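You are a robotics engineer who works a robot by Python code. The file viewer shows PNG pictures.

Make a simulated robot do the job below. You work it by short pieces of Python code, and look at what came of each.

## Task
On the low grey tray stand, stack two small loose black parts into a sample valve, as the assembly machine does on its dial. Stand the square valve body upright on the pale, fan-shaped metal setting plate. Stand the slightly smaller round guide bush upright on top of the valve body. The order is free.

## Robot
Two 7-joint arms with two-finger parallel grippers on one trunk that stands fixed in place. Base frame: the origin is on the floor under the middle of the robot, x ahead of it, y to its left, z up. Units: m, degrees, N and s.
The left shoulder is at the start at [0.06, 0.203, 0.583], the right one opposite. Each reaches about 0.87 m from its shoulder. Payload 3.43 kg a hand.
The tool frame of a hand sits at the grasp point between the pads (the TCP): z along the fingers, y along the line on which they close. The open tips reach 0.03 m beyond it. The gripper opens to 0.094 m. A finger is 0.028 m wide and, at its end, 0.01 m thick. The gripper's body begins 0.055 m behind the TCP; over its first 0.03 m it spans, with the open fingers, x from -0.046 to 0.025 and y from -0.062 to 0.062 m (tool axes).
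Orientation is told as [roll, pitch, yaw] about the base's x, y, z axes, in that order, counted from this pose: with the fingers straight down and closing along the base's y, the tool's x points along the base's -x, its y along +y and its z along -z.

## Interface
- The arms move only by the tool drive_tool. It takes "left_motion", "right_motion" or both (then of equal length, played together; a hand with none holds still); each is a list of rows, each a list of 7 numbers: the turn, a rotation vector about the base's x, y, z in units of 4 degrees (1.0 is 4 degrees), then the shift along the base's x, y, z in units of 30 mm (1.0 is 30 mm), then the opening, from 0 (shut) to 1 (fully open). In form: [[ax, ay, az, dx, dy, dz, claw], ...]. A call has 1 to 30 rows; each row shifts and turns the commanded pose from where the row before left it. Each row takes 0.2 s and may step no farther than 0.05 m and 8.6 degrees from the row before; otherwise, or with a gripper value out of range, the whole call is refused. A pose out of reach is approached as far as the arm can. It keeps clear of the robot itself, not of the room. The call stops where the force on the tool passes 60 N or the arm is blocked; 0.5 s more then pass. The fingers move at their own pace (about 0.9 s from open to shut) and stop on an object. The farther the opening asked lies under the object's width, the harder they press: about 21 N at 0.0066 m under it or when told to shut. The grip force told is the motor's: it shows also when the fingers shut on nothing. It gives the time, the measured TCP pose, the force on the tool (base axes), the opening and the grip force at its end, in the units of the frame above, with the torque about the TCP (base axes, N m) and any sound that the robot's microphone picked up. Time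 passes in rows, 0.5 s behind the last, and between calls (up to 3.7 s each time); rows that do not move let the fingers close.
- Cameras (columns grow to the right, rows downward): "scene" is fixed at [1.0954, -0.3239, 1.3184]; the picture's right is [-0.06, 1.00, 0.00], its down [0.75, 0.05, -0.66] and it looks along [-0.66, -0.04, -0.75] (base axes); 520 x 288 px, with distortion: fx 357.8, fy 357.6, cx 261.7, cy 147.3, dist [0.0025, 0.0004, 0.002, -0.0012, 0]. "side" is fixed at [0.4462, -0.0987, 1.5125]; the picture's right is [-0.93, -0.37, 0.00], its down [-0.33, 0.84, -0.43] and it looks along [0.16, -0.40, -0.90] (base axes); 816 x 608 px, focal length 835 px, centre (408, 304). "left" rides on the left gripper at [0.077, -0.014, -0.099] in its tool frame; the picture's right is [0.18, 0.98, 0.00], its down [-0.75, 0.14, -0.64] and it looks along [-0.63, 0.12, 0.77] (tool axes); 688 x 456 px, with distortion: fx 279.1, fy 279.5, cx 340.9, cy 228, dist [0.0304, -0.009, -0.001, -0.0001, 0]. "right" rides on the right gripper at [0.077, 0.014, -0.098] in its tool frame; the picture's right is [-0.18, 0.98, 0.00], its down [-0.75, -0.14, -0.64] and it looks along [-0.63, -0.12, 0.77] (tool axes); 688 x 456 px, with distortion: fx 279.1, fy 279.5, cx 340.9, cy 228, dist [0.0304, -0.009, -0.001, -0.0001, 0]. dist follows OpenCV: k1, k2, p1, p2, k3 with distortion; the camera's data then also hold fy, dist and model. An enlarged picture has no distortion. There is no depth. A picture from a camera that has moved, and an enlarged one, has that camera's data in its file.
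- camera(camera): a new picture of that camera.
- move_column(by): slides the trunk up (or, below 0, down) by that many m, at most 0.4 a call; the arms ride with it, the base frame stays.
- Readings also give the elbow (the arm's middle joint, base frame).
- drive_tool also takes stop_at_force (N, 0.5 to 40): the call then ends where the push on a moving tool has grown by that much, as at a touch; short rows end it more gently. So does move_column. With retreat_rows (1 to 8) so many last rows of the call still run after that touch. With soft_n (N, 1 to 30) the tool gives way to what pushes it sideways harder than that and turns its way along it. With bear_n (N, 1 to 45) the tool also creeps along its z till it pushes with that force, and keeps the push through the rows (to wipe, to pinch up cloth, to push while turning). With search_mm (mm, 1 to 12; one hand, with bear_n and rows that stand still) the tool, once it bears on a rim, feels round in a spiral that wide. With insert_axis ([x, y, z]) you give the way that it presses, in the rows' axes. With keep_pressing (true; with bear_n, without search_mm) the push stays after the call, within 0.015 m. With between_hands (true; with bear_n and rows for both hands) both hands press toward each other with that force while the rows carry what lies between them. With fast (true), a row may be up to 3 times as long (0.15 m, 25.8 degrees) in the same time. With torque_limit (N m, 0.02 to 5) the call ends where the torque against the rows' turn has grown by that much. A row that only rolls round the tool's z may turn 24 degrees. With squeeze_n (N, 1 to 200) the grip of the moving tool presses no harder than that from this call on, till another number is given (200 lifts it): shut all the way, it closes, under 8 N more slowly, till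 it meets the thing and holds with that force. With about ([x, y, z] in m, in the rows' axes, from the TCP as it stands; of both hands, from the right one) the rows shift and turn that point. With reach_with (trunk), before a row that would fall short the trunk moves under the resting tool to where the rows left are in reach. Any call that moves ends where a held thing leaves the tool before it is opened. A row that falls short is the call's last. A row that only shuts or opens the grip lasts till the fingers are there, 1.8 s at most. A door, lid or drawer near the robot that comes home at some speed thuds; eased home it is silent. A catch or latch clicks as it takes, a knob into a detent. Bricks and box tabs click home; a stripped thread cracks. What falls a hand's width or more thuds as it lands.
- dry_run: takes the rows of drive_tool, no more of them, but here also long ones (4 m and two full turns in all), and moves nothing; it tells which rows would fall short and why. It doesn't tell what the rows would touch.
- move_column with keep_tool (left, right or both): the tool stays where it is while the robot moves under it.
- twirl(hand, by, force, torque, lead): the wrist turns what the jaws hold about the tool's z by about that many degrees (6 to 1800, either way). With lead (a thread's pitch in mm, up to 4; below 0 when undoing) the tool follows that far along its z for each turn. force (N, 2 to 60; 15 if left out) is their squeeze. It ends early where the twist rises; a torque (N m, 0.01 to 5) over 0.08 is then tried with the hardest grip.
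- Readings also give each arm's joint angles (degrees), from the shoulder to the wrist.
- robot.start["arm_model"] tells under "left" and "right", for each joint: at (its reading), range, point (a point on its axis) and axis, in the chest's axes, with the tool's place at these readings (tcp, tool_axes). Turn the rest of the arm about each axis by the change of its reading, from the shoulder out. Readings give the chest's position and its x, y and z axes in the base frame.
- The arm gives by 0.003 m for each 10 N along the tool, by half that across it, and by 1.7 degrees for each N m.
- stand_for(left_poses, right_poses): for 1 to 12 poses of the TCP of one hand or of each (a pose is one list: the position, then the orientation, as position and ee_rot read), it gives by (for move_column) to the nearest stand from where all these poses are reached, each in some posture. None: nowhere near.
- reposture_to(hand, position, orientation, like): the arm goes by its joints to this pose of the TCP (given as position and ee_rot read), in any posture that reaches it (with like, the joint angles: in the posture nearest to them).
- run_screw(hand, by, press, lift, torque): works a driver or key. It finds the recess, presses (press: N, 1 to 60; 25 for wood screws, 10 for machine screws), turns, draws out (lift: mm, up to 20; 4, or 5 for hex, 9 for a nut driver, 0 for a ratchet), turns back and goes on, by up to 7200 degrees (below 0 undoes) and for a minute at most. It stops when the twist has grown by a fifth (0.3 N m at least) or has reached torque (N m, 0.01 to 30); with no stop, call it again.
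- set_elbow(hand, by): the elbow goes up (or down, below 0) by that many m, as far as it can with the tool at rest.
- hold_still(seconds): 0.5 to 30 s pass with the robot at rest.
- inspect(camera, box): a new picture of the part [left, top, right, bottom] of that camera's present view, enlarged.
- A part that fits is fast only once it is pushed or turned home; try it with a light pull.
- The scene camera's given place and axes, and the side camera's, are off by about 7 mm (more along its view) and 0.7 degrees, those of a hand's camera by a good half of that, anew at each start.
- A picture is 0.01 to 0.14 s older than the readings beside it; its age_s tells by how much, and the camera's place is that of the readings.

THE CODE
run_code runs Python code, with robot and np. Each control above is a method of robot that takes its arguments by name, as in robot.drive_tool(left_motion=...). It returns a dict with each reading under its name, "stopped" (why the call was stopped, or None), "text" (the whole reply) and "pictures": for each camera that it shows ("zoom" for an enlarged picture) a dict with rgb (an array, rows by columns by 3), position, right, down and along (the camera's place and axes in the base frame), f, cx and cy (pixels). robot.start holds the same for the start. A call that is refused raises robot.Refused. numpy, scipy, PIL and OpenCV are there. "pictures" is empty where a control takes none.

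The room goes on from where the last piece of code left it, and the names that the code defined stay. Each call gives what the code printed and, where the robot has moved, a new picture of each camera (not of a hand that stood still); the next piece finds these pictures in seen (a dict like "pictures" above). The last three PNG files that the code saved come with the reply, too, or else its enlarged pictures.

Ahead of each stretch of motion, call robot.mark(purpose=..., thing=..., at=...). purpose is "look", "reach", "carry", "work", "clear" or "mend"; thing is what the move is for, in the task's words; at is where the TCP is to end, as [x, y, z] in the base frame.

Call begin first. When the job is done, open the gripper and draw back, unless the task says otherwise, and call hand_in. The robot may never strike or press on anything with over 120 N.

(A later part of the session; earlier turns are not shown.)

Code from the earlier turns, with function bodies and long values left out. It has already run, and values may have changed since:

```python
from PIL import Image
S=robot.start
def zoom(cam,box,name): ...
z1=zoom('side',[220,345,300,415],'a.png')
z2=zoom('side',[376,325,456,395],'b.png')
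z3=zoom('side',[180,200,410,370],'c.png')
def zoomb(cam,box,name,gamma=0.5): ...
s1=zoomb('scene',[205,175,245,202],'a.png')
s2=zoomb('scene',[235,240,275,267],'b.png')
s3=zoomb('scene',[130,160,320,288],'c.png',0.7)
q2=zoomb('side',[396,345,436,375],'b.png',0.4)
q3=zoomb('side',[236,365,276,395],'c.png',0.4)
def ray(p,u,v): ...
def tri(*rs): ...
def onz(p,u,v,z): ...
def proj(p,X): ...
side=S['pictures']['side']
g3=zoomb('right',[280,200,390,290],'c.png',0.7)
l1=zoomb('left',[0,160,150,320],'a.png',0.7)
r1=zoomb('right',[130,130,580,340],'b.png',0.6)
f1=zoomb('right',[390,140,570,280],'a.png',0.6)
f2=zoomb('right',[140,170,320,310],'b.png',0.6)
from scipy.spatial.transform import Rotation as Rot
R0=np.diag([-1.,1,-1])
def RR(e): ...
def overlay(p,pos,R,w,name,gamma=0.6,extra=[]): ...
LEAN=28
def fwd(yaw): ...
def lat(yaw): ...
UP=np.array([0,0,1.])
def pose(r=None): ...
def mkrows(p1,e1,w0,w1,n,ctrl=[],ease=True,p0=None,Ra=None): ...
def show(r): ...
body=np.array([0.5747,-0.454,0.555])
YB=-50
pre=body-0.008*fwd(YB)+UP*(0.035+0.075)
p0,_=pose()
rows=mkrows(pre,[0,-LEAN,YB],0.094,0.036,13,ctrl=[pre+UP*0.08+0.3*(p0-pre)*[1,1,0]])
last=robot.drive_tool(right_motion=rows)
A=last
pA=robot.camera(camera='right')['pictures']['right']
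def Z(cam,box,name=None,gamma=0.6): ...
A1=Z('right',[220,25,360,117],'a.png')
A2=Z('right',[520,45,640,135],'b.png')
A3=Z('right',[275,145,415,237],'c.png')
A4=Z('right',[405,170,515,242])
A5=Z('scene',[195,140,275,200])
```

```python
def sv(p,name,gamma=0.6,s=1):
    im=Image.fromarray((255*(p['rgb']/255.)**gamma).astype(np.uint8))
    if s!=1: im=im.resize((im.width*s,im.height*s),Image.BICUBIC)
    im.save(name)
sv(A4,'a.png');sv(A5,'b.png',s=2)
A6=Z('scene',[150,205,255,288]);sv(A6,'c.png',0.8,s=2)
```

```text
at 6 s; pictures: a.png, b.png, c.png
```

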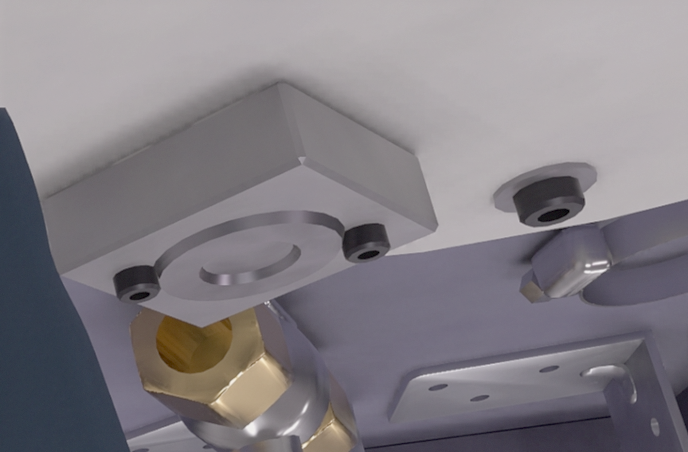

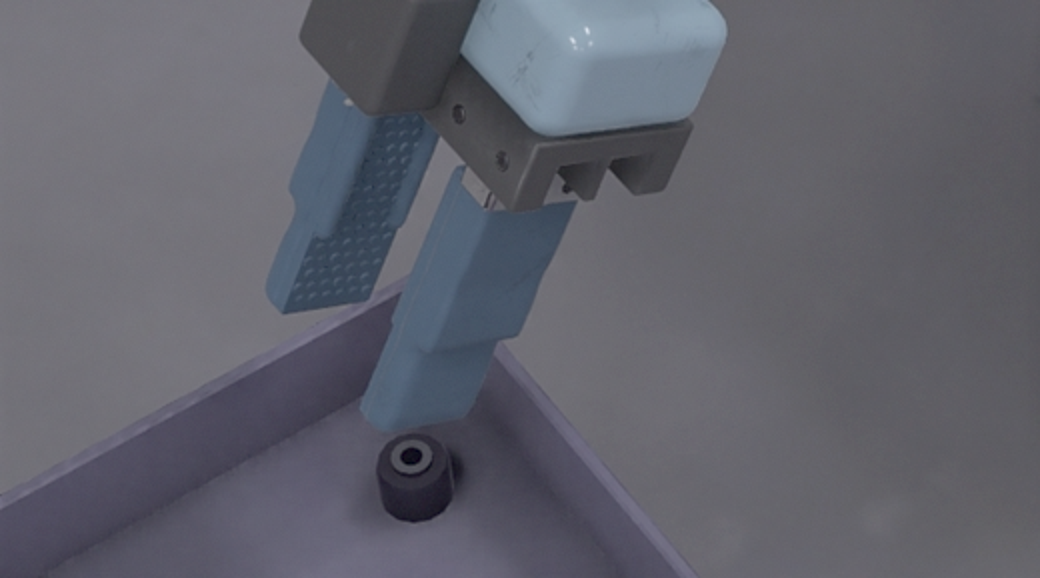

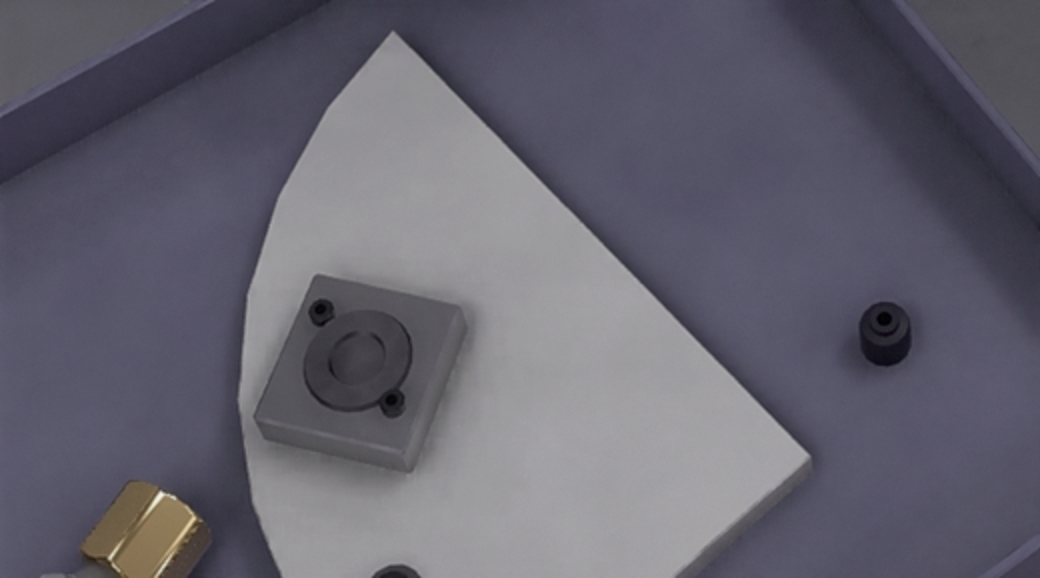

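```python
from scipy.optimize import least_squares
OBS=[
('body','side',q2,411,268),('body','scene',s1,246,132),('body','right',g3,317.5,227.5),('body','right',A1,483.5,345),('body','left',l1,227,119.5),
('bush','side',q3,400,260),('bush','scene',s2,258.5,114),('bush','right',A2,500,193),
('pa','side',z3,179,540),('pa','scene',A6,811/2,458/2),('pa','right',A2,431,372),
('pb','side',z3,752,287),('pb','scene',A6,393/2,31/2),('pb','right',A3,312,189),('pb','right',g3,123.5,379),('pb','left',l1,119,181),
('pa0','side',z1,168,91),('pa0','right',A2,402,313),
('pa','side',z1,152,55),
('pb0','right',A3,303,137),('pb0','right',g3,128,353),('pb0','side',z3,753,301),
('s1','side',z3,443,163.5),('s1','scene',A6,321/2,309/2),('s1','right',A4,139.5,295),('s1','left',l1,185,325),
('s2','side',z3,335.5,204.5),('s2','scene',A6,392/2,400/2),('s2','right',A4,369,254),('s2','left',l1,247,355),
('s3','side',z3,200,194.5),('s3','right',A4,554,214.5),('s3','left',l1,296,384),
('nc','side',z3,411,274),('nc','right',A4,302,161),('nc','scene',A6,460/2,306/2),
('rim','side',z2,755,366),('rim','right',A1,57,293),('rim','right',g3,288,151),('rim','scene',s3,262,19),
]
# finger corners: cam,pic,reading,sx,sy,u,v
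FO=[('right',f1,S,1,1,174,41),('right',f1,S,-1,1,173,188),('right',f2,S,1,-1,408,43),
    ('right',A3,A,1,-1,135,144),('right',A3,A,1,1,463,87),
    ('scene',A5,A,-1,-1,283/2,314/2),('scene',A5,A,1,-1,368/2,301/2)]
CAMS=['scene','side','right','left']
def corr(p,c):
    M=np.array([p['right'],p['down'],p['along']]).T
    M2=M@Rot.from_rotvec(c[3:]).as_matrix()
    q=dict(p);q['position']=np.array(p['position'])+M@c[:3];q['right'],q['down'],q['along']=M2.T
    return q
def bundle(verbose=True):
    global CAL,PT,FG
    names=sorted({o[0] for o in OBS})
    X0=[tri(*[ray(o[2],o[3],o[4]) for o in OBS if o[0]==n])[0] for n in names]
    x0=np.concatenate([np.zeros(24),[0.014,0,0.03],np.ravel(X0)])
    def un(x): return {c:x[6*i:6*i+6] for i,c in enumerate(CAMS)},x[24:27],dict(zip(names,x[27:].reshape(-1,3)))
    def res(x,v=False):
        C,F,P=un(x);r=[]
        def one(n,c,p,X,u,vv,s):
            q=corr(p,C[c]);d=(X-q['position'])@q['along']
            e=(proj(q,X)-[u,vv])/p['f']*d
            if v: print(n,c,np.round(e*1000,2))
            r.extend(e/s)
        for n,c,p,u,vv in OBS: one(n,c,p,P[n],u,vv,0.001 if n=='rim' else (0.0008 if c=='left' else 0.0004))
        for c,p,rd,sx,sy,u,vv in FO:
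            pp,R=pose(rd);X=pp+R@np.array([sx*F[0],sy*(rd['right_gripper_width']/2+F[1]),F[2]])
            one('F',c,p,X,u,vv,0.0005)
        for c in CAMS:
            s=(0.007,0.012) if c in('scene','side') else (0.004,0.007)
            r.extend(C[c][:3]/s[0]);r.extend(C[c][3:]/s[1])
        r.extend((F-[0.014,0,0.03])/[0.001,0.001,0.0007])
        r.append((P['pa'][2]-P['pb'][2])/0.0002);r.append((P['pa0'][2]-P['pb0'][2])/0.0002);r.append((P['s1'][2]-P['s2'][2])/0.0002)
        return np.array(r)
    so=least_squares(res,x0,loss='soft_l1',x_scale=0.001)
    if verbose: res(so.x,True)
    CAL,FG,PT=un(so.x)
    sd=np.sqrt(np.diag(np.linalg.inv(so.jac.T@so.jac)))
    _,_,SD=un(sd)
    print(CAL,FG)
    for n in names: print(n,PT[n],SD[n])
bundle()
```

```text
body side [0.1  0.12]
body scene [0.02 0.14]
body right [0.04 0.23]
body right [-0.04  0.04]
body left [-0.13 -0.55]
bush side [ 0.29 -0.07]
bush scene [0.37 0.19]
bush right [-0.01  0.15]
pa side [-0.03 -0.14]
pa scene [-0.1 -0.3]
pa right [0.14 0.12]
pb side [-0.29 -0.44]
pb scene [-0.28 -0.12]
pb right [-0.19 -0.29]
pb right [ 0.33 -0.15]
pb left [ 0.5  -0.76]
pa0 side [-0.01  0.  ]
pa0 right [-0.01 -0.01]
pa side [-0.11  0.09]
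pb0 right [ 0.07 -0.09]
pb0 right [-0.16  0.17]
pb0 side [0.06 0.13]
s1 side [0.1  0.09]
s1 scene [-0.08  0.03]
s1 right [ 0.04 -0.08]
s1 left [-0.09  0.4 ]
s2 side [ 0.11 -0.06]
s2 scene [0.12 0.08]
s2 right [ 0.03 -0.1 ]
s2 left [-0.44  0.48]
s3 side [ 0.07 -0.05]
s3 right [-0.01  0.01]
s3 left [0.31 0.13]
nc side [-0.3   0.15]
nc right [-0.13 -0.01]
nc scene [-0.12 -0.13]
rim side [-0.24  0.31]
rim right [ 0.53 -0.39]
rim right [-0.59  0.05]
rim scene [-0.19 -0.65]
F right [0.19 1.53]
F right [ 0.09 -0.03]
F right [0.03 1.38]
F right [-0.12 -0.96]
F right [-0.32 -0.89]
F scene [0.04 0.24]
F scene [0.21 0.01]
{'scene': array([ 0.0044, -0.0056, -0.0044,  0.0061, -0.0043,  0.0115]), 'side': array([ 0.0021, -0.0002,  0.0068,  0.0052,  0.0053,  0.0061]), 'right': array([ 0.0002, -0.0026, -0.0106, -0.0049,  0.0088,  0.0053]), 'left': array([ 0.0038, -0.0037, -0.0023, -0.0062,  0.0025,  0.0015])} [0.0134 0.001  0.0299]
body [ 0.5682 -0.4537  0.5818] [0.0006 0.0006 0.001 ]
bush [ 0.7357 -0.3625  0.5822] [0.0013 0.001  0.0011]
nc [ 0.7435 -0.4961  0.5936] [0.0011 0.0009 0.0011]
pa [ 0.7798 -0.3827  0.5774] [0.0015 0.001  0.0011]
pa0 [ 0.7796 -0.3823  0.5654] [0.0015 0.001  0.0011]
pb [ 0.6348 -0.5423  0.5775] [0.0005 0.0008 0.0011]
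pb0 [ 0.6343 -0.5425  0.5654] [0.0006 0.0009 0.0011]
rim [ 0.5189 -0.4527  0.5986] [0.0009 0.0009 0.0014]
s1 [ 0.7492 -0.5382  0.5985] [0.0011 0.001  0.0011]
s2 [ 0.7775 -0.5098  0.5984] [0.0012 0.001  0.0011]
s3 [ 0.8289 -0.5021  0.585 ] [0.0016 0.0011 0.0014]
at 6 s; pictures: none, as the robot has not moved
```

```python
r=robot.camera(camera='right');print(r.keys(),r['text'])
for p,rd in ((f1,S),(pA,A),(A1,A),(A3,A),(r['pictures']['right'],A)):
    pp,R=pose(rd);print(p['position'],R.T@(p['position']-pp),R.T@p['along'],R.T@p['right'])
```

```text
dict_keys(['stopped', 'text', 'taken', 'pictures']) taken
[ 0.2568 -0.3803  0.9188] [ 0.0773  0.0136 -0.0979] [-0.6315 -0.1208  0.7659] [-0.1847  0.9828  0.0027]
[ 0.508  -0.3516  0.7202] [ 0.0754  0.0134 -0.1003] [-0.6291 -0.1193  0.7681] [-0.1849  0.9828  0.0012]
[ 0.508  -0.3516  0.7202] [ 0.0754  0.0134 -0.1003] [-0.6291 -0.1193  0.7681] [-0.1849  0.9828  0.0012]
[ 0.508  -0.3516  0.7202] [ 0.0754  0.0134 -0.1003] [-0.6291 -0.1193  0.7681] [-0.1849  0.9828  0.0012]
[ 0.508  -0.3516  0.7202] [ 0.0754  0.0134 -0.1003] [-0.6291 -0.1193  0.7681] [-0.1849  0.9828  0.0012]
at 6 s; pictures: none, as the robot has not moved
```

```python
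print(seen['right']['position'], A['pictures'].keys() if A['pictures'] else None)
h=robot.hold_still(seconds=0.5);show(h)
p=robot.camera(camera='right')['pictures']['right']
pp,R=pose(h);print(p['position'],R.T@(p['position']-pp),R.T@p['along'],R.T@p['right'])
print(A['text'])
```

```text
[ 0.508  -0.3516  0.7202] None
stopped None
clock 6.7
right_position [0.5709, -0.4476, 0.6674]
right_ee_rot [-0.1, -28.2, -50.0]
right_contact_force [0.6, -0.4, 0.3]
right_ft_torque [0.07, -0.02, 0.04]
right_gripper_width 0.0346
right_grasp_force 0.1
right_joint angles [8.8, 20.7, -5.5, 93.7, -48.1, 45.1, 62.1]
chest position [0.0018, -0.0011, 0.687]
[ 0.5081 -0.3516  0.7202] [ 0.0754  0.0134 -0.1004] [-0.6292 -0.1192  0.7681] [-0.1847  0.9828  0.0011]
clock: 6.2
left_position: [0.3073, -0.0625, 0.9684]
left_ee_rot: [0.1, 0.0, 0.0]
left_contact_force: [-0.3, 0.3, -0.1]
left_ft_torque: [0.01, 0.03, -0.02]
left_gripper_width: 0.094
left_grasp_force: 0.0
left_joint angles: [-60.4, 23.5, -1.4, 60.9, -10.4, 112.7, 56.4]
left_elbow: [0.1458, 0.1654, 1.0208]
right_position: [0.5708, -0.4475, 0.6674]
right_ee_rot: [-0.1, -28.2, -50.0]
right_contact_force: [0.5, -0.8, 0.1]
right_ft_torque: [0.01, -0.01, -0.01]
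right_gripper_width: 0.0346
right_grasp_force: 0.1
right_joint angles: [8.8, 20.6, -5.5, 93.7, -48.1, 45.1, 62.1]
right_elbow: [0.2133, -0.3328, 0.9688]
right joints allow a turn about the tool's z of: [150.0, -240.0]
trunk travel left (down, up): [-0.243, 0.007]
chest position: [0.0018, -0.0011, 0.687]
chest axes: [[1.0, 0.0, -0.002], [0.0, 1.0, 0.0012], [0.002, -0.0012, 1.0]]
at 7 s; pictures: scene, side
```

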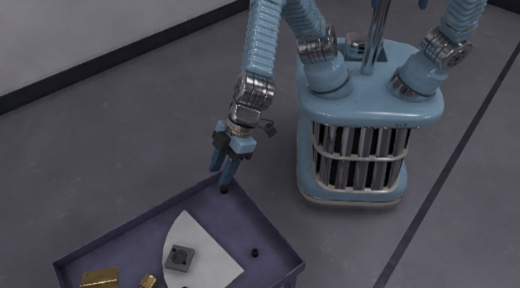

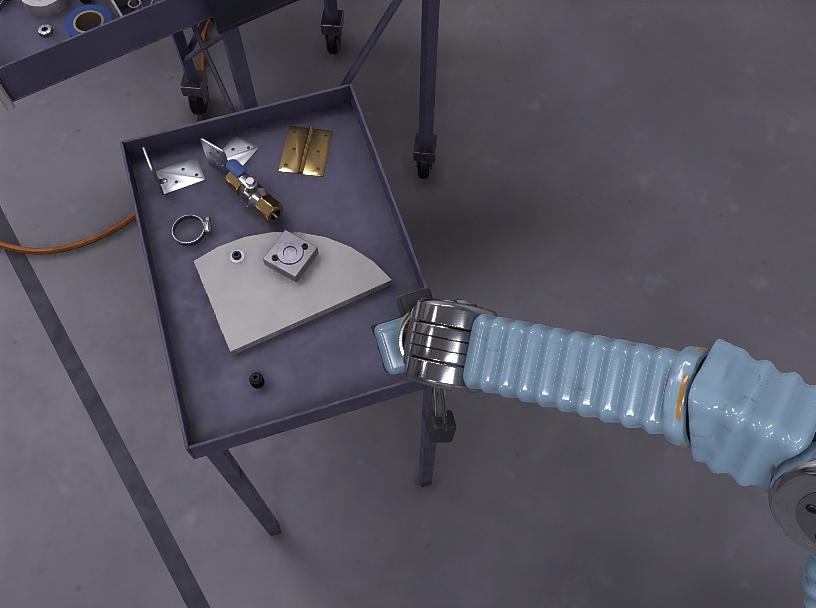

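```python
STOPS={'S':(S,f1),'A':(A,A1)}
for p in (g3,f1,f2,r1): p['stop']='S'
for p in (A1,A2,A3,A4,pA): p['stop']='A'
CT=np.array([0.0765,0.0136,-0.099])
Mt=np.array([[-0.1847,0.9828,0.0005],[0,0,0],[-0.6303,-0.1185,0.7672]]);Mt[1]=np.cross(Mt[2],Mt[0]);Mt=Rot.from_matrix(Mt.T).as_matrix()
def spose(k,d):
    pp,R=pose(STOPS[k][0]);return pp+d[:3],Rot.from_rotvec(d[3:]).as_matrix()@R
def camfix(c,p,C,D):
    if c!='right': return corr(p,C[c])
    pp,R=spose(p['stop'],D[p['stop']]);q=dict(p);q['position']=pp+R@CT;q['right'],q['down'],q['along']=(R@Mt).T
    return corr(q,C[c])
FO=[('right',f1,'S',1,1,174,41),('right',f1,'S',-1,1,173,188),('right',f2,'S',1,-1,408,43),
    ('right',A3,'A',1,-1,135,144),('right',A3,'A',1,1,463,87),
    ('scene',A5,'A',-1,-1,283/2,314/2),('scene',A5,'A',1,-1,368/2,301/2)]
EXTRA=[]
def bundle(verbose=True):
    global CAL,PT,FG,DS
    names=sorted({o[0] for o in OBS});st=list(STOPS);ns=len(st)
    X0=[PT[n] if n in PT else tri(*[ray(o[2],o[3],o[4]) for o in OBS if o[0]==n])[0] for n in names]
    x0=np.concatenate([np.zeros(24),[0.014,0,0.03],np.zeros(6*ns),np.ravel(X0)])
    def un(x): return {c:x[6*i:6*i+6] for i,c in enumerate(CAMS)},x[24:27],dict(zip(st,x[27:27+6*ns].reshape(-1,6))),dict(zip(names,x[27+6*ns:].reshape(-1,3)))
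    def res(x,v=False):
        C,F,D,P=un(x);r=[]
        def one(n,c,p,X,u,vv,s):
            q=camfix(c,p,C,D);d=(X-q['position'])@q['along']
            e=(proj(q,X)-[u,vv])/p['f']*d
            if v and np.abs(e).max()>0.0003: print(n,c,p.get('stop'),np.round(e*1000,2))
            r.extend(e/s)
        for n,c,p,u,vv in OBS: one(n,c,p,P[n],u,vv,0.001 if n=='rim' else (0.0008 if c=='left' else 0.00025))
        for c,p,k,sx,sy,u,vv in FO:
            pp,R=spose(k,D[k]);X=pp+R@np.array([sx*F[0],sy*(STOPS[k][0]['right_gripper_width']/2+F[1]),F[2]])
            one('F',c,p,X,u,vv,0.0003)
        for c in CAMS:
            s=(0.006,0.012) if c in('scene','side') else (0.0035,0.007)
            r.extend(C[c][:3]/s[0]/[1,1,1.7]);r.extend(C[c][3:]/s[1])
        for k in st:
            r.extend(D[k][:3]/0.001);r.extend(D[k][3:]/0.002)
            pp,R=spose(k,D[k]);pc=STOPS[k][1]
            r.extend((pp+R@CT-pc['position'])/0.0012)
            r.extend(Rot.from_matrix((R@Mt).T@np.array([pc['right'],pc['down'],pc['along']]).T).as_rotvec()/0.002)
        r.extend((F-[0.014,0,0.03])/[0.001,0.001,0.0005])
        r.append((P['pa'][2]-P['pb'][2])/0.0002);r.append((P['pa0'][2]-P['pb0'][2])/0.0002);r.append((P['s1'][2]-P['s2'][2])/0.0002)
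        for fn in EXTRA: r.extend(fn(C,F,D,P))
        return np.array(r)
    so=least_squares(res,x0,loss='soft_l1',f_scale=2,x_scale=0.001)
    if verbose: res(so.x,True)
    CAL,FG,DS,PT=un(so.x)
    sd=np.sqrt(np.diag(np.linalg.inv(so.jac.T@so.jac)))
    SD=un(sd)[3]
    print(CAL['right'],FG,DS)
    for n in names: print(n,PT[n],SD[n])
bundle()
# wall distances
rim=PT['rim'];sideC=corr(side,CAL['side'])
rl=onz(sideC,189,449,rim[2]);rf=onz(sideC,350,86,rim[2])
u1=(rl-rim)/np.linalg.norm(rl-rim);u2=(rf-rim)/np.linalg.norm(rf-rim)
print(np.degrees(np.arctan2(u1[1],u1[0])),np.degrees(np.arctan2(u2[1],u2[0])),(PT['body']-rim)@u1,(PT['body']-rim)@u2,(PT['bush']-rim)@u2)
```

```text
body left None [-0.25 -0.39]
pb side None [-0.25 -0.37]
pb left None [ 0.62 -0.73]
s1 left None [-0.11  0.34]
s2 left None [-0.5   0.45]
s3 left None [0.38 0.14]
rim side None [-0.31  0.21]
rim right A [ 0.39 -0.29]
rim right S [-0.57 -0.02]
rim scene None [-0.03 -0.51]
F right S [-0.01 -0.54]
F scene None [-0.47  0.02]
F scene None [ 0.41 -0.19]
[-0.0003 -0.0016 -0.0101  0.0016  0.0086  0.0046] [0.0139 0.0008 0.03  ] {'S': array([ 0.0003, -0.    , -0.0001, -0.0012, -0.0014,  0.0001]), 'A': array([-0.0003, -0.0002,  0.0004,  0.001 ,  0.0005, -0.0003])}
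body [ 0.5673 -0.4532  0.5811] [0.0008 0.0008 0.0011]
bush [ 0.7347 -0.3622  0.581 ] [0.0013 0.0011 0.0011]
nc [ 0.7427 -0.4959  0.5916] [0.0012 0.0011 0.0012]
pa [ 0.7789 -0.3823  0.5757] [0.0015 0.0012 0.0012]
pa0 [ 0.7787 -0.382   0.5638] [0.0015 0.0012 0.0012]
pb [ 0.634  -0.5418  0.5759] [0.0009 0.001  0.0012]
pb0 [ 0.6335 -0.5419  0.5638] [0.001  0.0011 0.0012]
rim [ 0.5182 -0.4523  0.5982] [0.001  0.001  0.0014]
s1 [ 0.7485 -0.538   0.5963] [0.0013 0.0012 0.0013]
s2 [ 0.7768 -0.5096  0.5963] [0.0014 0.0012 0.0013]
s3 [ 0.8285 -0.5018  0.5826] [0.0016 0.0013 0.0015]
39.19376013125808 -50.71740454292434 0.037473593408157715 0.03186815390468026 0.0673722330909854
at 7 s; pictures: none, as the robot has not moved
```

```python
ZF=PT['pa0'][2];ZP=PT['pa'][2]
body=np.array([*PT['body'][:2],ZF])
OFF=0.008
g=body-OFF*fwd(YB)+UP*0.035
# check the later poses first
p0,Ra=pose()
way=[(g,YB),(g+UP*0.05,YB),(np.array([0.688,-0.512,0.66]),-28),(np.array([0.688,-0.512,0.61]),-28),(np.array([0.688,-0.512,0.665]),-28),(np.array([0.728,-0.358,0.65]),-28),(np.array([0.728,-0.358,0.598]),-28)]
allr=[]
for p1,y in way:
    allr+=mkrows(p1,[0,-LEAN,y],0.032,0.032,2,p0=p0,Ra=Ra);p0=p1;Ra=RR([0,-LEAN,y])
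print(robot.dry_run(right_motion=allr)['text'])
robot.mark(purpose='reach',thing='valve body',at=[float(v) for v in g])
p0,Ra=spose('A',DS['A'])
last=robot.drive_tool(right_motion=mkrows(g+UP*0.022,[0,-LEAN,YB],0.032,0.032,5,p0=p0,Ra=Ra,ctrl=[g+UP*0.04]));show(last);B=last
print(g+UP*0.022)
B1=Z('right',[260,115,400,207],'a.png');B2=Z('right',[180,60,400,205],'b.png');B3=Z('scene',[195,150,265,205]);sv(B3,'c.png',s=2)
```

```text
every row is in reach
stopped None
clock 8.1
right_position [0.562, -0.4485, 0.6196]
right_ee_rot [-0.2, -28.0, -50.0]
right_contact_force [-0.8, 0.0, -0.6]
right_ft_torque [0.05, 0.02, -0.01]
right_gripper_width 0.0316
right_grasp_force 0.0
right_joint angles [8.7, 22.9, -8.4, 99.1, -52.6, 38.1, 68.2]
chest position [0.0027, -0.0006, 0.687]
[ 0.5622 -0.4471  0.6208]
at 8 s; pictures: scene, right, side, a.png, b.png, c.png
```

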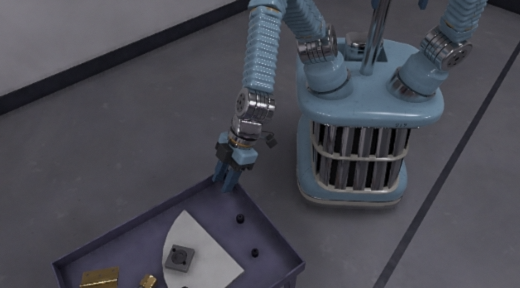

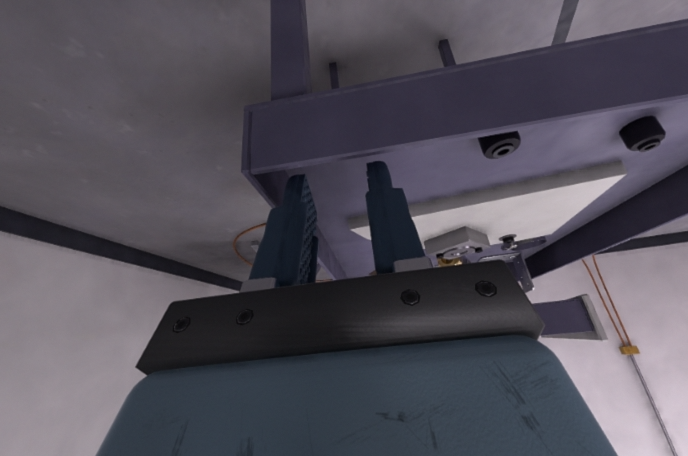

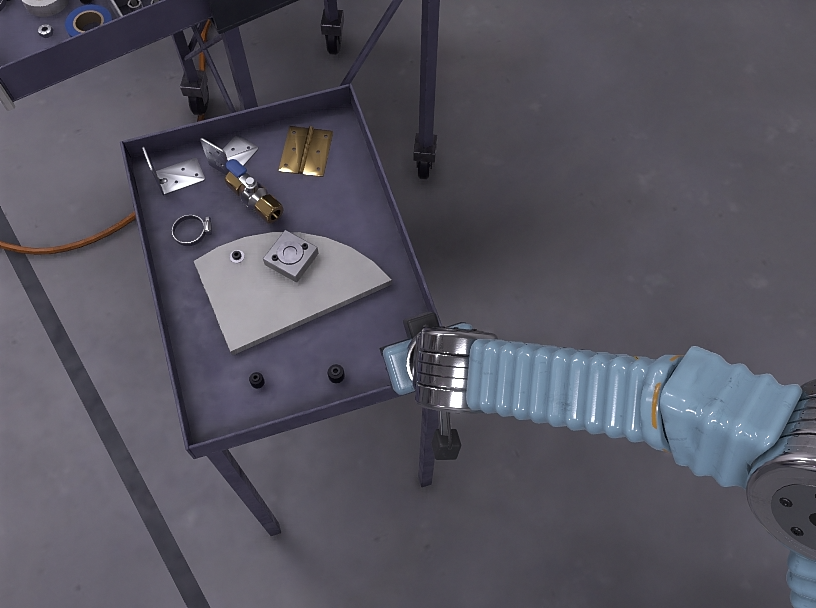

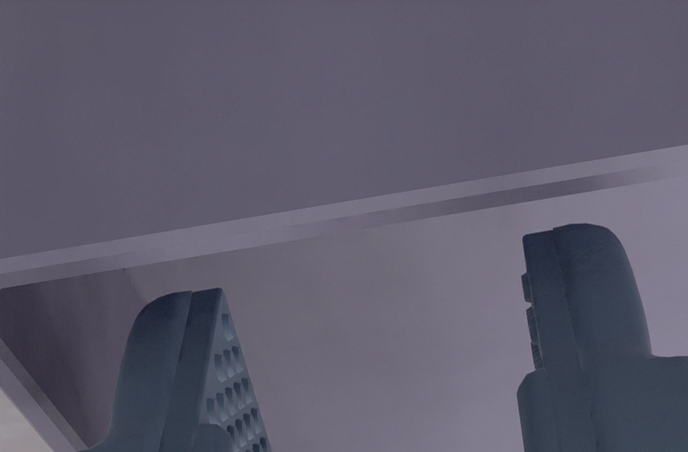

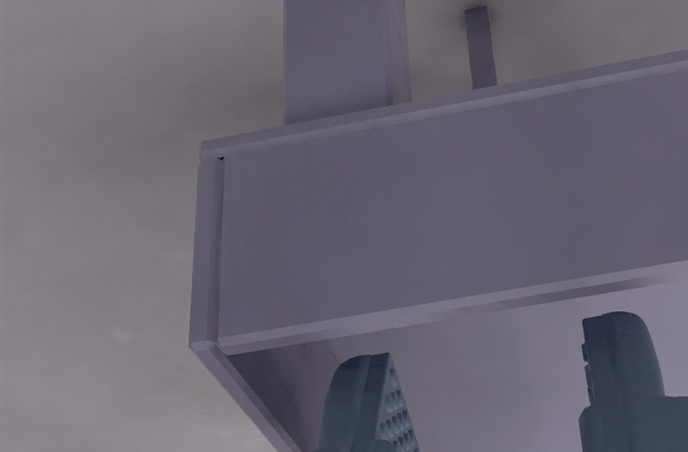

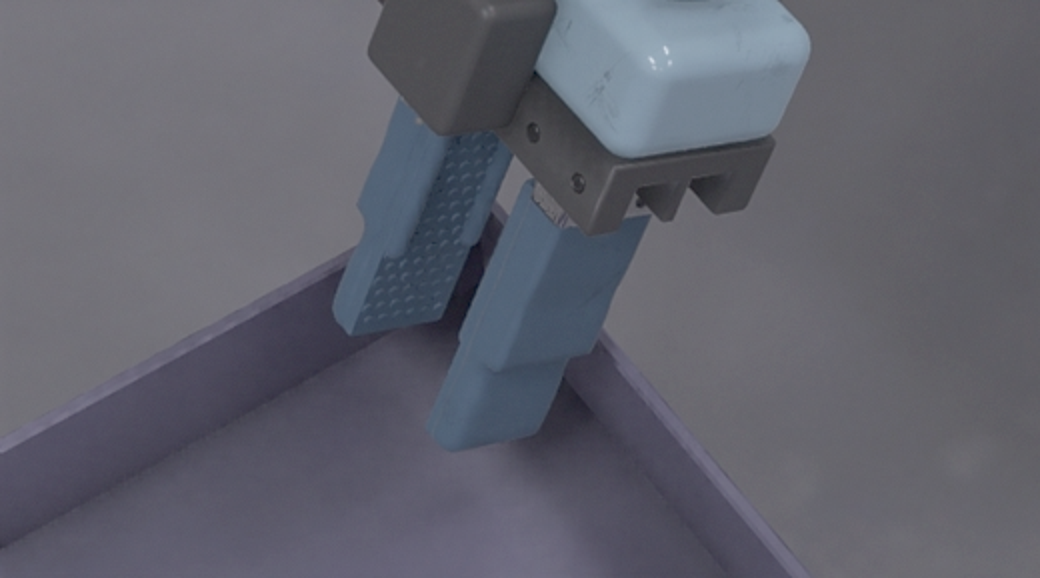

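```python
print(B['text'])
B4=Z('side',[316,358,356,388],'a.png',0.4)
B5=Z('right',[470,100,680,200],'b.png')
B6=Z('scene',[222,206,262,233]);sv(B6,'c.png',0.5,2)
```

```text
clock: 8.1
left_position: [0.3075, -0.0625, 0.9684]
left_ee_rot: [0.1, 0.0, 0.0]
left_contact_force: [-0.1, 0.5, -0.4]
left_ft_torque: [0.02, 0.03, 0.03]
left_gripper_width: 0.094
left_grasp_force: 0.0
left_joint angles: [-60.4, 23.5, -1.4, 60.9, -10.4, 112.7, 56.4]
left_elbow: [0.1458, 0.1654, 1.0208]
right_position: [0.562, -0.4485, 0.6196]
right_ee_rot: [-0.2, -28.0, -50.0]
right_contact_force: [-0.8, 0.0, -0.6]
right_ft_torque: [0.05, 0.02, -0.01]
right_gripper_width: 0.0316
right_grasp_force: 0.0
right_joint angles: [8.7, 22.9, -8.4, 99.1, -52.6, 38.1, 68.2]
right_elbow: [0.2249, -0.3339, 0.9604]
right joints allow a turn about the tool's z of: [160.0, -250.0]
trunk travel left (down, up): [-0.243, 0.007]
chest position: [0.0027, -0.0006, 0.687]
chest axes: [[1.0, 0.0, -0.0022], [0.0, 1.0, 0.0013], [0.0022, -0.0013, 1.0]]
at 8 s; pictures: a.png, b.png, c.png
```

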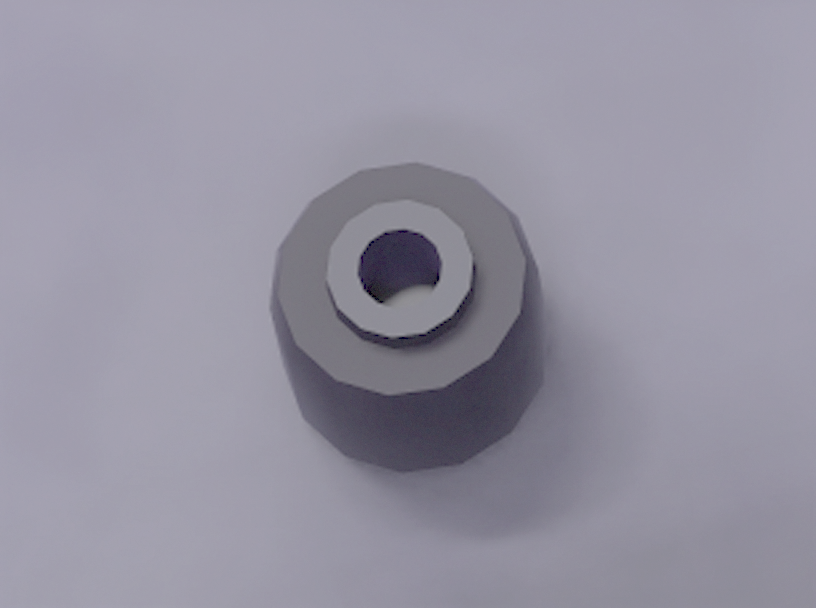

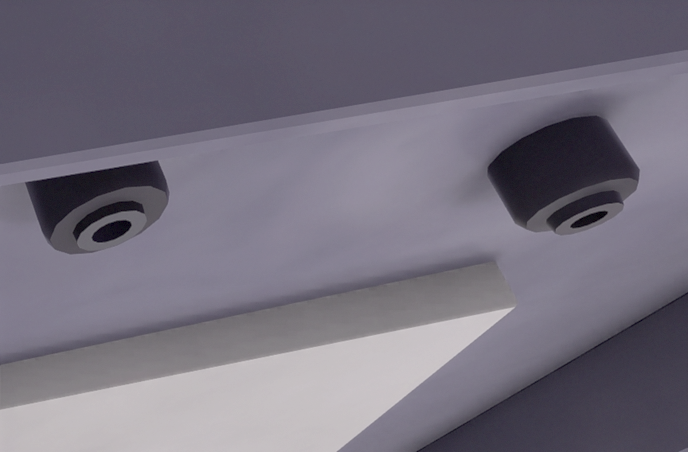

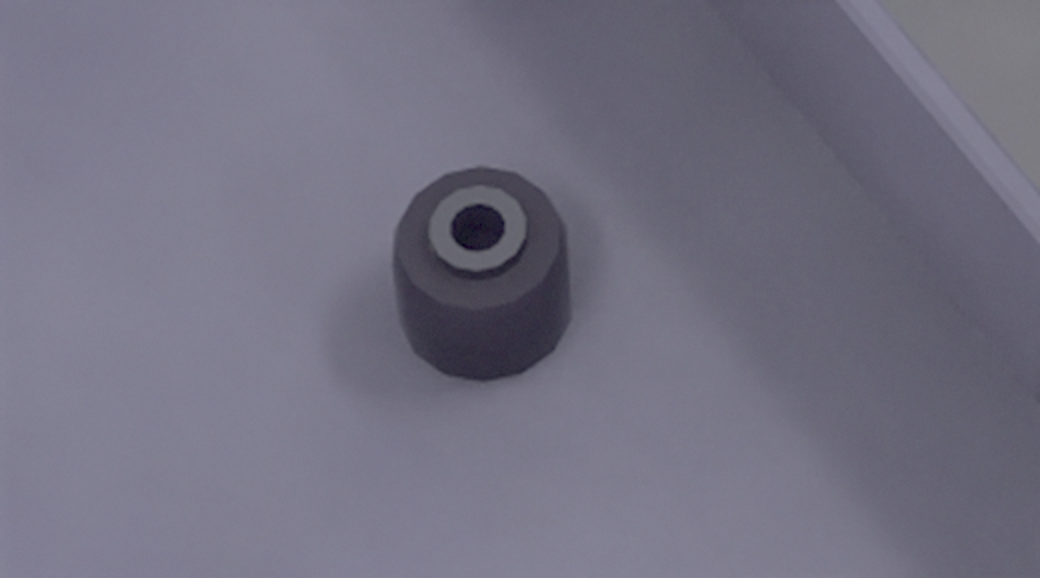

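```python
STOPS['B']=(B,B1)
for p in (B1,B2,B5): p['stop']='B'
OBS+=[('body2','side',B4,400,268.5),('body2','right',B5,111.5,231.5),('body2','scene',B6,478/2,228/2),
('bush','right',B5,589,219.5),('pa','right',B5,517,305.5),('pa0','right',B5,494,260),('rim','right',B2,201,349)]
FO+=[('right',B1,'B',1,-1,222,288),('right',B1,'B',1,1,523,235),('scene',B3,'B',-1,-1,351/2,336/2),('scene',B3,'B',1,-1,441/2,320/2)]
EXTRA.append(lambda C,F,D,P:[(P['body'][2]-P['body2'][2])/0.0001])
bundle()
print((PT['body2']-PT['rim'])@u1,(PT['body2']-PT['rim'])@u2)
```

```text
body left None [-0.22 -0.37]
pa scene None [-0.32 -0.31]
pb side None [-0.24 -0.38]
pb left None [ 0.59 -0.76]
s1 left None [-0.13  0.34]
s2 left None [-0.5   0.46]
s3 left None [0.41 0.13]
rim right S [-0.65  0.07]
rim scene None [-0.01 -0.82]
rim right B [ 0.37 -0.46]
F right S [ 0.03 -0.73]
F scene None [ 0.45 -0.24]
[-0.0001 -0.0013 -0.0103  0.0025  0.0071  0.005 ] [0.0139 0.0009 0.03  ] {'S': array([ 0.0001, -0.0002, -0.0002, -0.0014, -0.0012, -0.0001]), 'A': array([-0.0003, -0.0008, -0.0001,  0.0009,  0.0008,  0.    ]), 'B': array([ 0.0002,  0.0017,  0.0003,  0.0003, -0.0015,  0.    ])}
body [ 0.5673 -0.4541  0.5804] [0.0006 0.0007 0.0008]
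body2 [ 0.6505 -0.4042  0.5804] [0.0008 0.0008 0.0008]
bush [ 0.7352 -0.3629  0.5803] [0.0011 0.0009 0.0009]
nc [ 0.7431 -0.4969  0.5908] [0.001 0.001 0.001]
pa [ 0.7795 -0.3831  0.575 ] [0.0012 0.001  0.0009]
pa0 [ 0.7793 -0.3828  0.563 ] [0.0013 0.001  0.001 ]
pb [ 0.6341 -0.543   0.5751] [0.0007 0.0009 0.0009]
pb0 [ 0.6336 -0.5431  0.5629] [0.0008 0.0009 0.001 ]
rim [ 0.518  -0.453   0.5979] [0.0008 0.0009 0.0011]
s1 [ 0.7489 -0.5392  0.5955] [0.001  0.0011 0.001 ]
s2 [ 0.7773 -0.5107  0.5955] [0.0011 0.0011 0.001 ]
s3 [ 0.8291 -0.503   0.5816] [0.0014 0.0012 0.0012]
0.1335643682047948 0.04613673702389481
at 8 s; pictures: none, as the robot has not moved
```

```python
ZF=PT['pa0'][2];ZP=PT['pa'][2];Y=-35
body=np.array([*PT['body2'][:2],ZF])
g=body-OFF*fwd(Y)+UP*0.035
robot.mark(purpose='reach',thing='valve body',at=[float(v) for v in g])
p0,Ra=spose('B',DS['B'])
hov=g+UP*0.026
rows=mkrows(hov,[0,-LEAN,Y],0.032,0.042,8,p0=p0,Ra=Ra,ctrl=[p0+UP*0.02+0.25*(hov-p0),hov+UP*0.02])
for dz in (0.007,0.007,0.005,0.002): rows.append([0,0,0,0,0,-dz/0.03,0.042/0.094])
print(robot.dry_run(right_motion=rows)['text'])
last=robot.drive_tool(right_motion=rows);show(last);C_=last
print(g+UP*0.005)
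C1=Z('right',[270,125,410,217],'a.png');C2=Z('right',[400,130,600,262],'b.png');C3=Z('scene',[210,190,280,245]);sv(C3,'c.png',s=2)
```

```text
every row is in reach
stopped None
clock 11.0
right_position [0.6425, -0.3981, 0.6024]
right_ee_rot [0.3, -27.9, -35.3]
right_contact_force [-0.2, 0.2, -0.2]
right_ft_torque [0.01, 0.01, -0.01]
right_gripper_width 0.0419
right_grasp_force 0.1
right_joint angles [9.5, 33.2, -2.4, 86.6, -47.8, 37.2, 52.9]
chest position [0.0028, -0.0005, 0.687]
[ 0.6439 -0.3996  0.603 ]
at 11 s; pictures: scene, right, side, a.png, b.png, c.png
```

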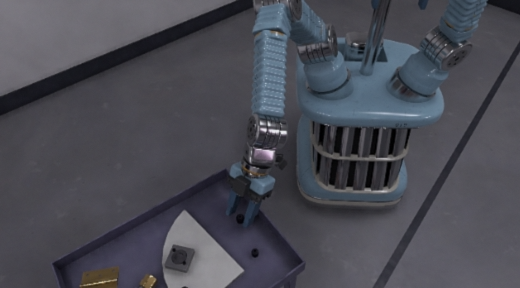

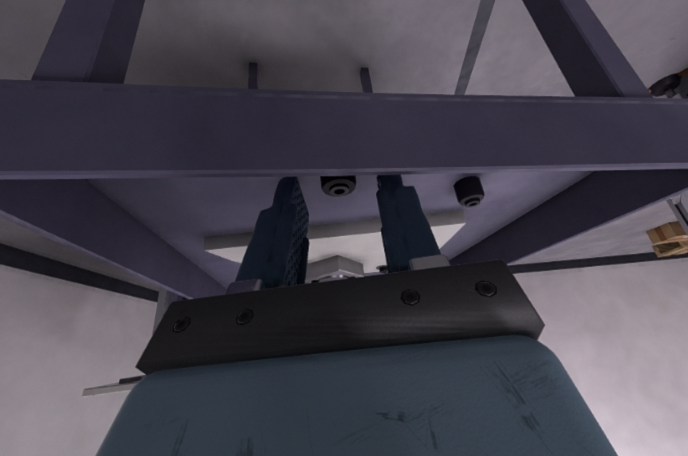

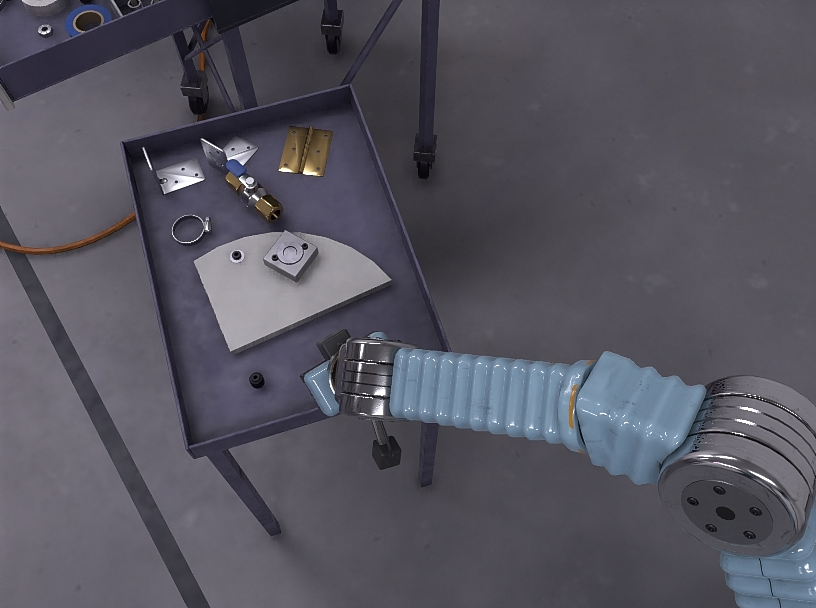

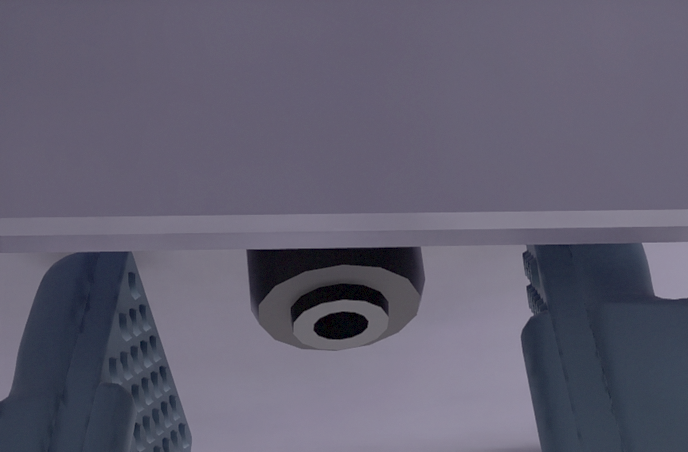

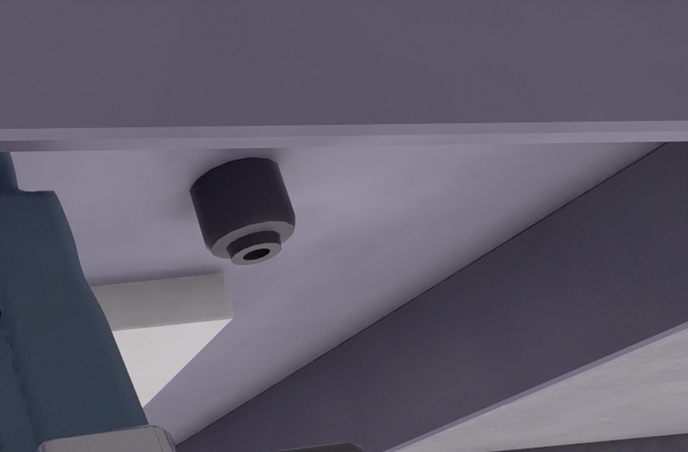

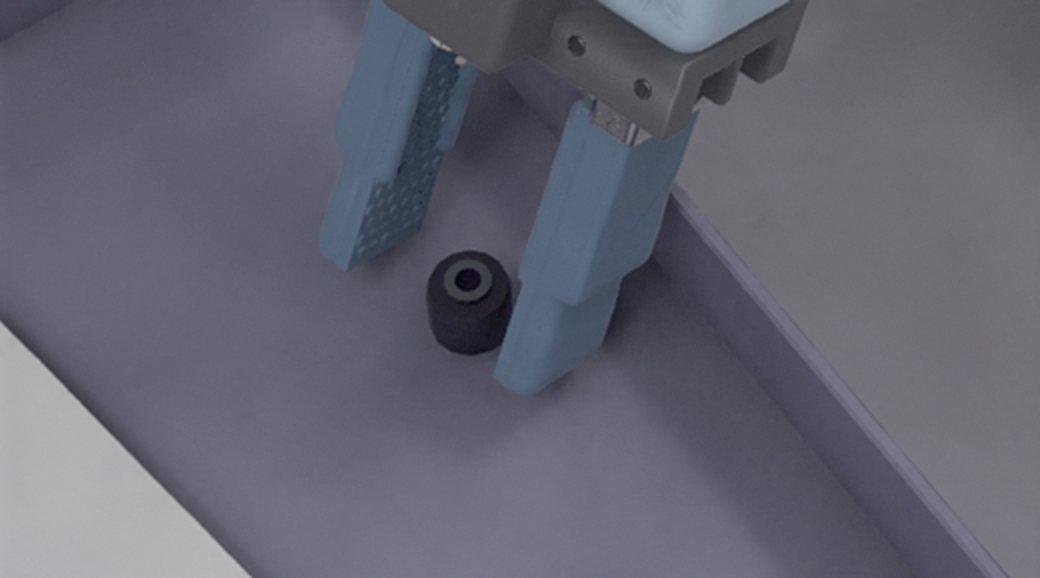

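```python
STOPS['C']=(C_,C1)
for p in (C1,C2): p['stop']='C'
OBS+=[('body2','right',C1,341,325.5),('body2','scene',C3,468/2,279.5/2),('bush','right',C2,256.5,254),('pa','right',C2,233,318),('pa0','right',C2,222,272.5)]
FO+=[('scene',C3,'C',-1,-1,347/2,270/2),('scene',C3,'C',1,-1,420/2,229/2),('scene',C3,'C',-1,1,493/2,376/2)]
bundle()
pp,R=spose('C',DS['C']);d=PT['body2']-pp
print(pp,Rot.from_matrix(R@R0.T).as_euler('xyz',degrees=True),d@fwd(Y),d@lat(Y),pp[2]-PT['pa0'][2])
```

```text
body left None [-0.24 -0.36]
pa scene None [-0.38 -0.36]
pb side None [-0.25 -0.38]
pb left None [ 0.58 -0.77]
s1 left None [-0.14  0.33]
s2 left None [-0.5   0.46]
s3 left None [0.44 0.13]
rim right S [-0.63  0.09]
rim scene None [-0.03 -0.84]
rim right B [ 0.35 -0.47]
F right S [ 0.   -0.78]
F scene None [ 0.39 -0.23]
[-0.0001 -0.0011 -0.0103  0.0035  0.0074  0.0044] [0.0138 0.0009 0.03  ] {'S': array([ 0.0002, -0.0002, -0.0002, -0.0014, -0.0013, -0.0001]), 'A': array([-0.0003, -0.0008, -0.0002,  0.0009,  0.0006, -0.0002]), 'B': array([ 0.0001,  0.0018,  0.0002,  0.0004, -0.0016, -0.0001]), 'C': array([-0.0001, -0.0005,  0.001 , -0.0006,  0.0001,  0.0014])}
body [ 0.5673 -0.4539  0.5802] [0.0005 0.0005 0.0007]
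body2 [ 0.6504 -0.4041  0.5802] [0.0006 0.0006 0.0007]
bush [ 0.7352 -0.3626  0.5801] [0.0008 0.0007 0.0008]
nc [ 0.7432 -0.4968  0.5905] [0.0008 0.0008 0.0009]
pa [ 0.7796 -0.383   0.5747] [0.001  0.0008 0.0008]
pa0 [ 0.7793 -0.3826  0.5627] [0.001  0.0008 0.0009]
pb [ 0.6341 -0.5429  0.5749] [0.0006 0.0007 0.0008]
pb0 [ 0.6337 -0.543   0.5627] [0.0006 0.0008 0.0009]
rim [ 0.5179 -0.4529  0.5979] [0.0007 0.0008 0.0011]
s1 [ 0.749  -0.5391  0.5951] [0.0008 0.0009 0.0009]
s2 [ 0.7774 -0.5106  0.5951] [0.0009 0.0009 0.0009]
s3 [ 0.8293 -0.5029  0.5813] [0.0012 0.001  0.0011]
[ 0.6424 -0.3986  0.6034] [  0.2667 -27.9161 -35.2031] 0.009645183043546349 0.00013490742161520765 0.040660461006453597
at 11 s; pictures: none, as the robot has not moved
```

```python
def step(d,w): return [0,0,0]+[float(v)/0.03 for v in d]+[w/0.094]
dv=0.0016*fwd(Y)+0.0001*lat(Y)-0.0052*UP
rows=[step(dv*0.6,0.038),step(dv*0.4,0.032),step([0,0,0],0),step([0,0,0],0)]
last=robot.drive_tool(right_motion=rows,squeeze_n=12);show(last);D_=last
D1=Z('right',[270,125,410,217],'a.png');D2=Z('right',[400,130,600,262],'b.png');D3=Z('scene',[210,190,280,245]);sv(D3,'c.png',s=2)
```

```text
stopped None
clock 13.3
right_position [0.6431, -0.4001, 0.5982]
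right_ee_rot [0.0, -27.5, -35.2]
right_contact_force [-0.2, 0.2, 0.8]
right_ft_torque [0.0, 0.02, 0.02]
right_gripper_width 0.0192
right_grasp_force 12.9
right_joint angles [9.7, 33.9, -2.5, 86.4, -47.6, 37.0, 52.7]
chest position [0.0028, -0.0005, 0.687]
at 13 s; pictures: scene, right, side, a.png, b.png, c.png
```

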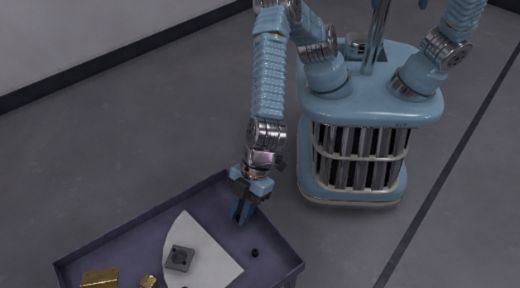

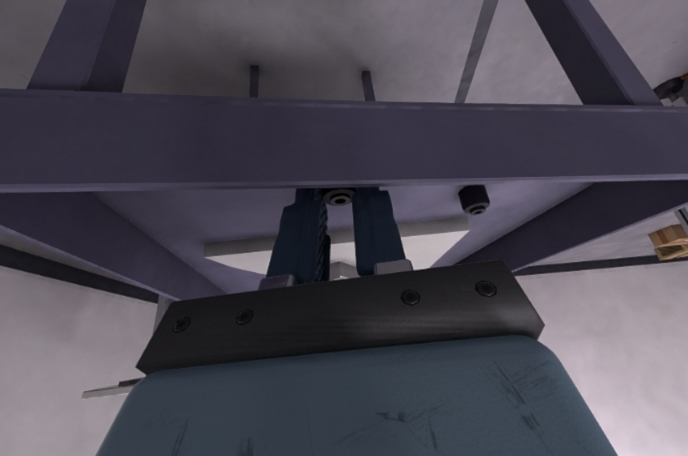

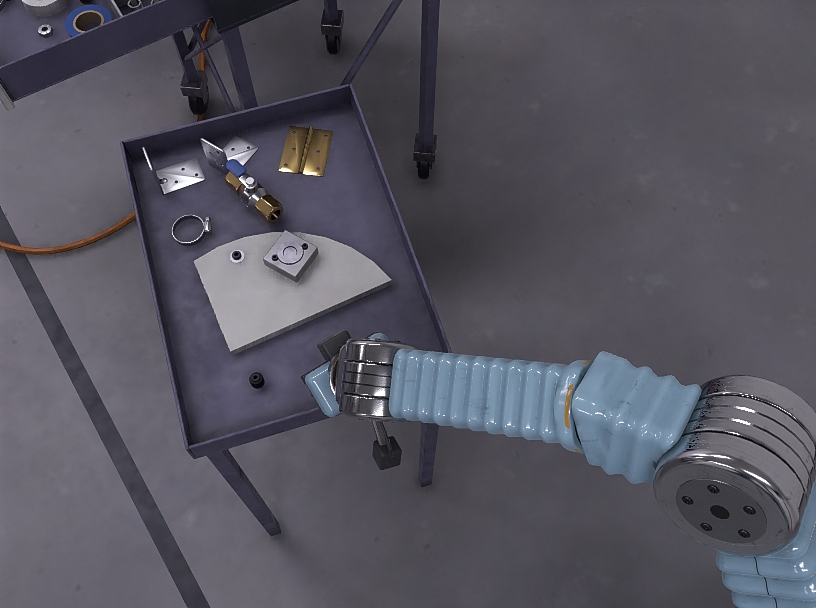

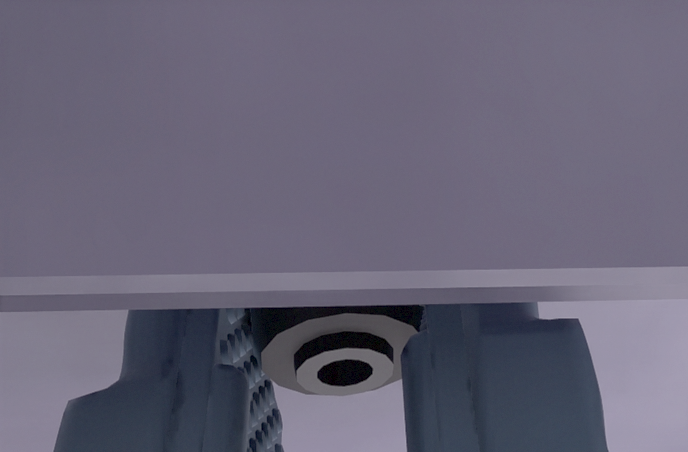

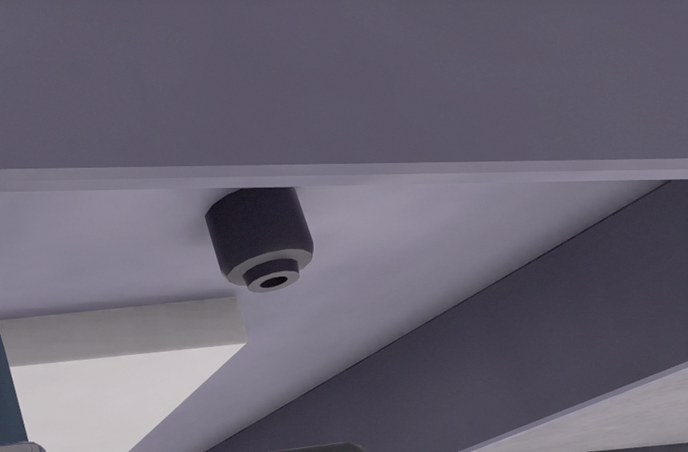

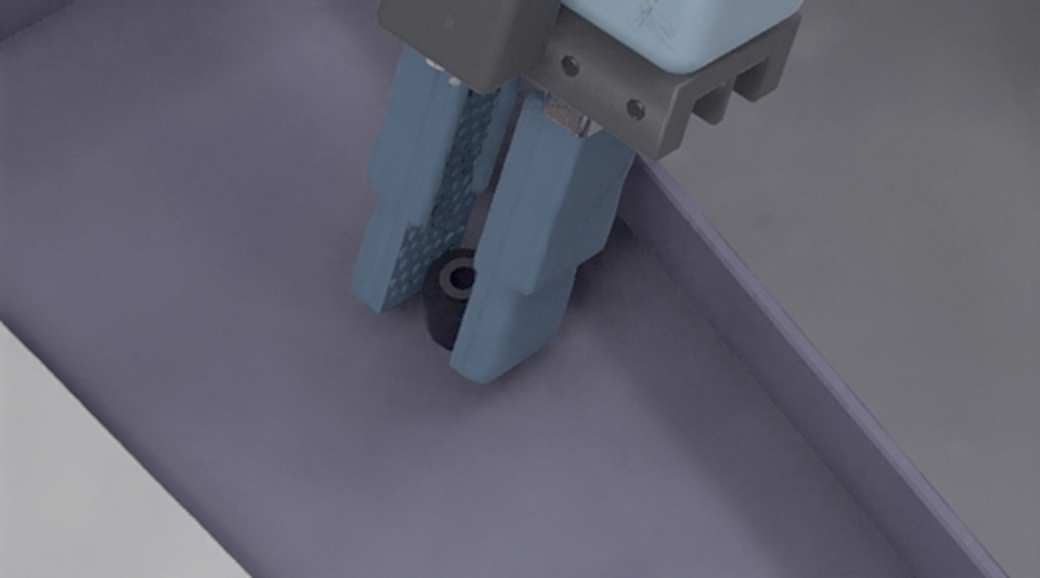

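```python
T=np.array([0.699,-0.517,0]);tp=T-0.008*fwd(Y);tp[2]=0.5982+0.012
robot.mark(purpose='carry',thing='valve body',at=[float(v) for v in tp])
p0,Ra=pose();hov=tp+UP*0.005
rows=mkrows(hov,None,0,0,11,ctrl=[p0+UP*0.06,hov+UP*0.04])
print(robot.dry_run(right_motion=rows)['text'])
last=robot.drive_tool(right_motion=rows);show(last);E_=last
E1=Z('right',[270,125,410,217],'a.png');E2=Z('right',[130,90,560,290],'b.png');E3=Z('scene',[155,200,235,265]);sv(E3,'c.png',s=2)
```

```text
every row is in reach
stopped None
clock 15.9
right_position [0.6922, -0.5135, 0.6146]
right_ee_rot [0.1, -27.9, -35.0]
right_contact_force [0.6, -0.6, 0.2]
right_ft_torque [0.02, -0.02, 0.02]
right_gripper_width 0.0192
right_grasp_force 12.8
right_joint angles [23.1, 45.3, 6.4, 55.7, -38.1, 48.2, 28.8]
chest position [0.0029, -0.0008, 0.6871]
at 16 s; pictures: scene, right, side, a.png, b.png, c.png
```

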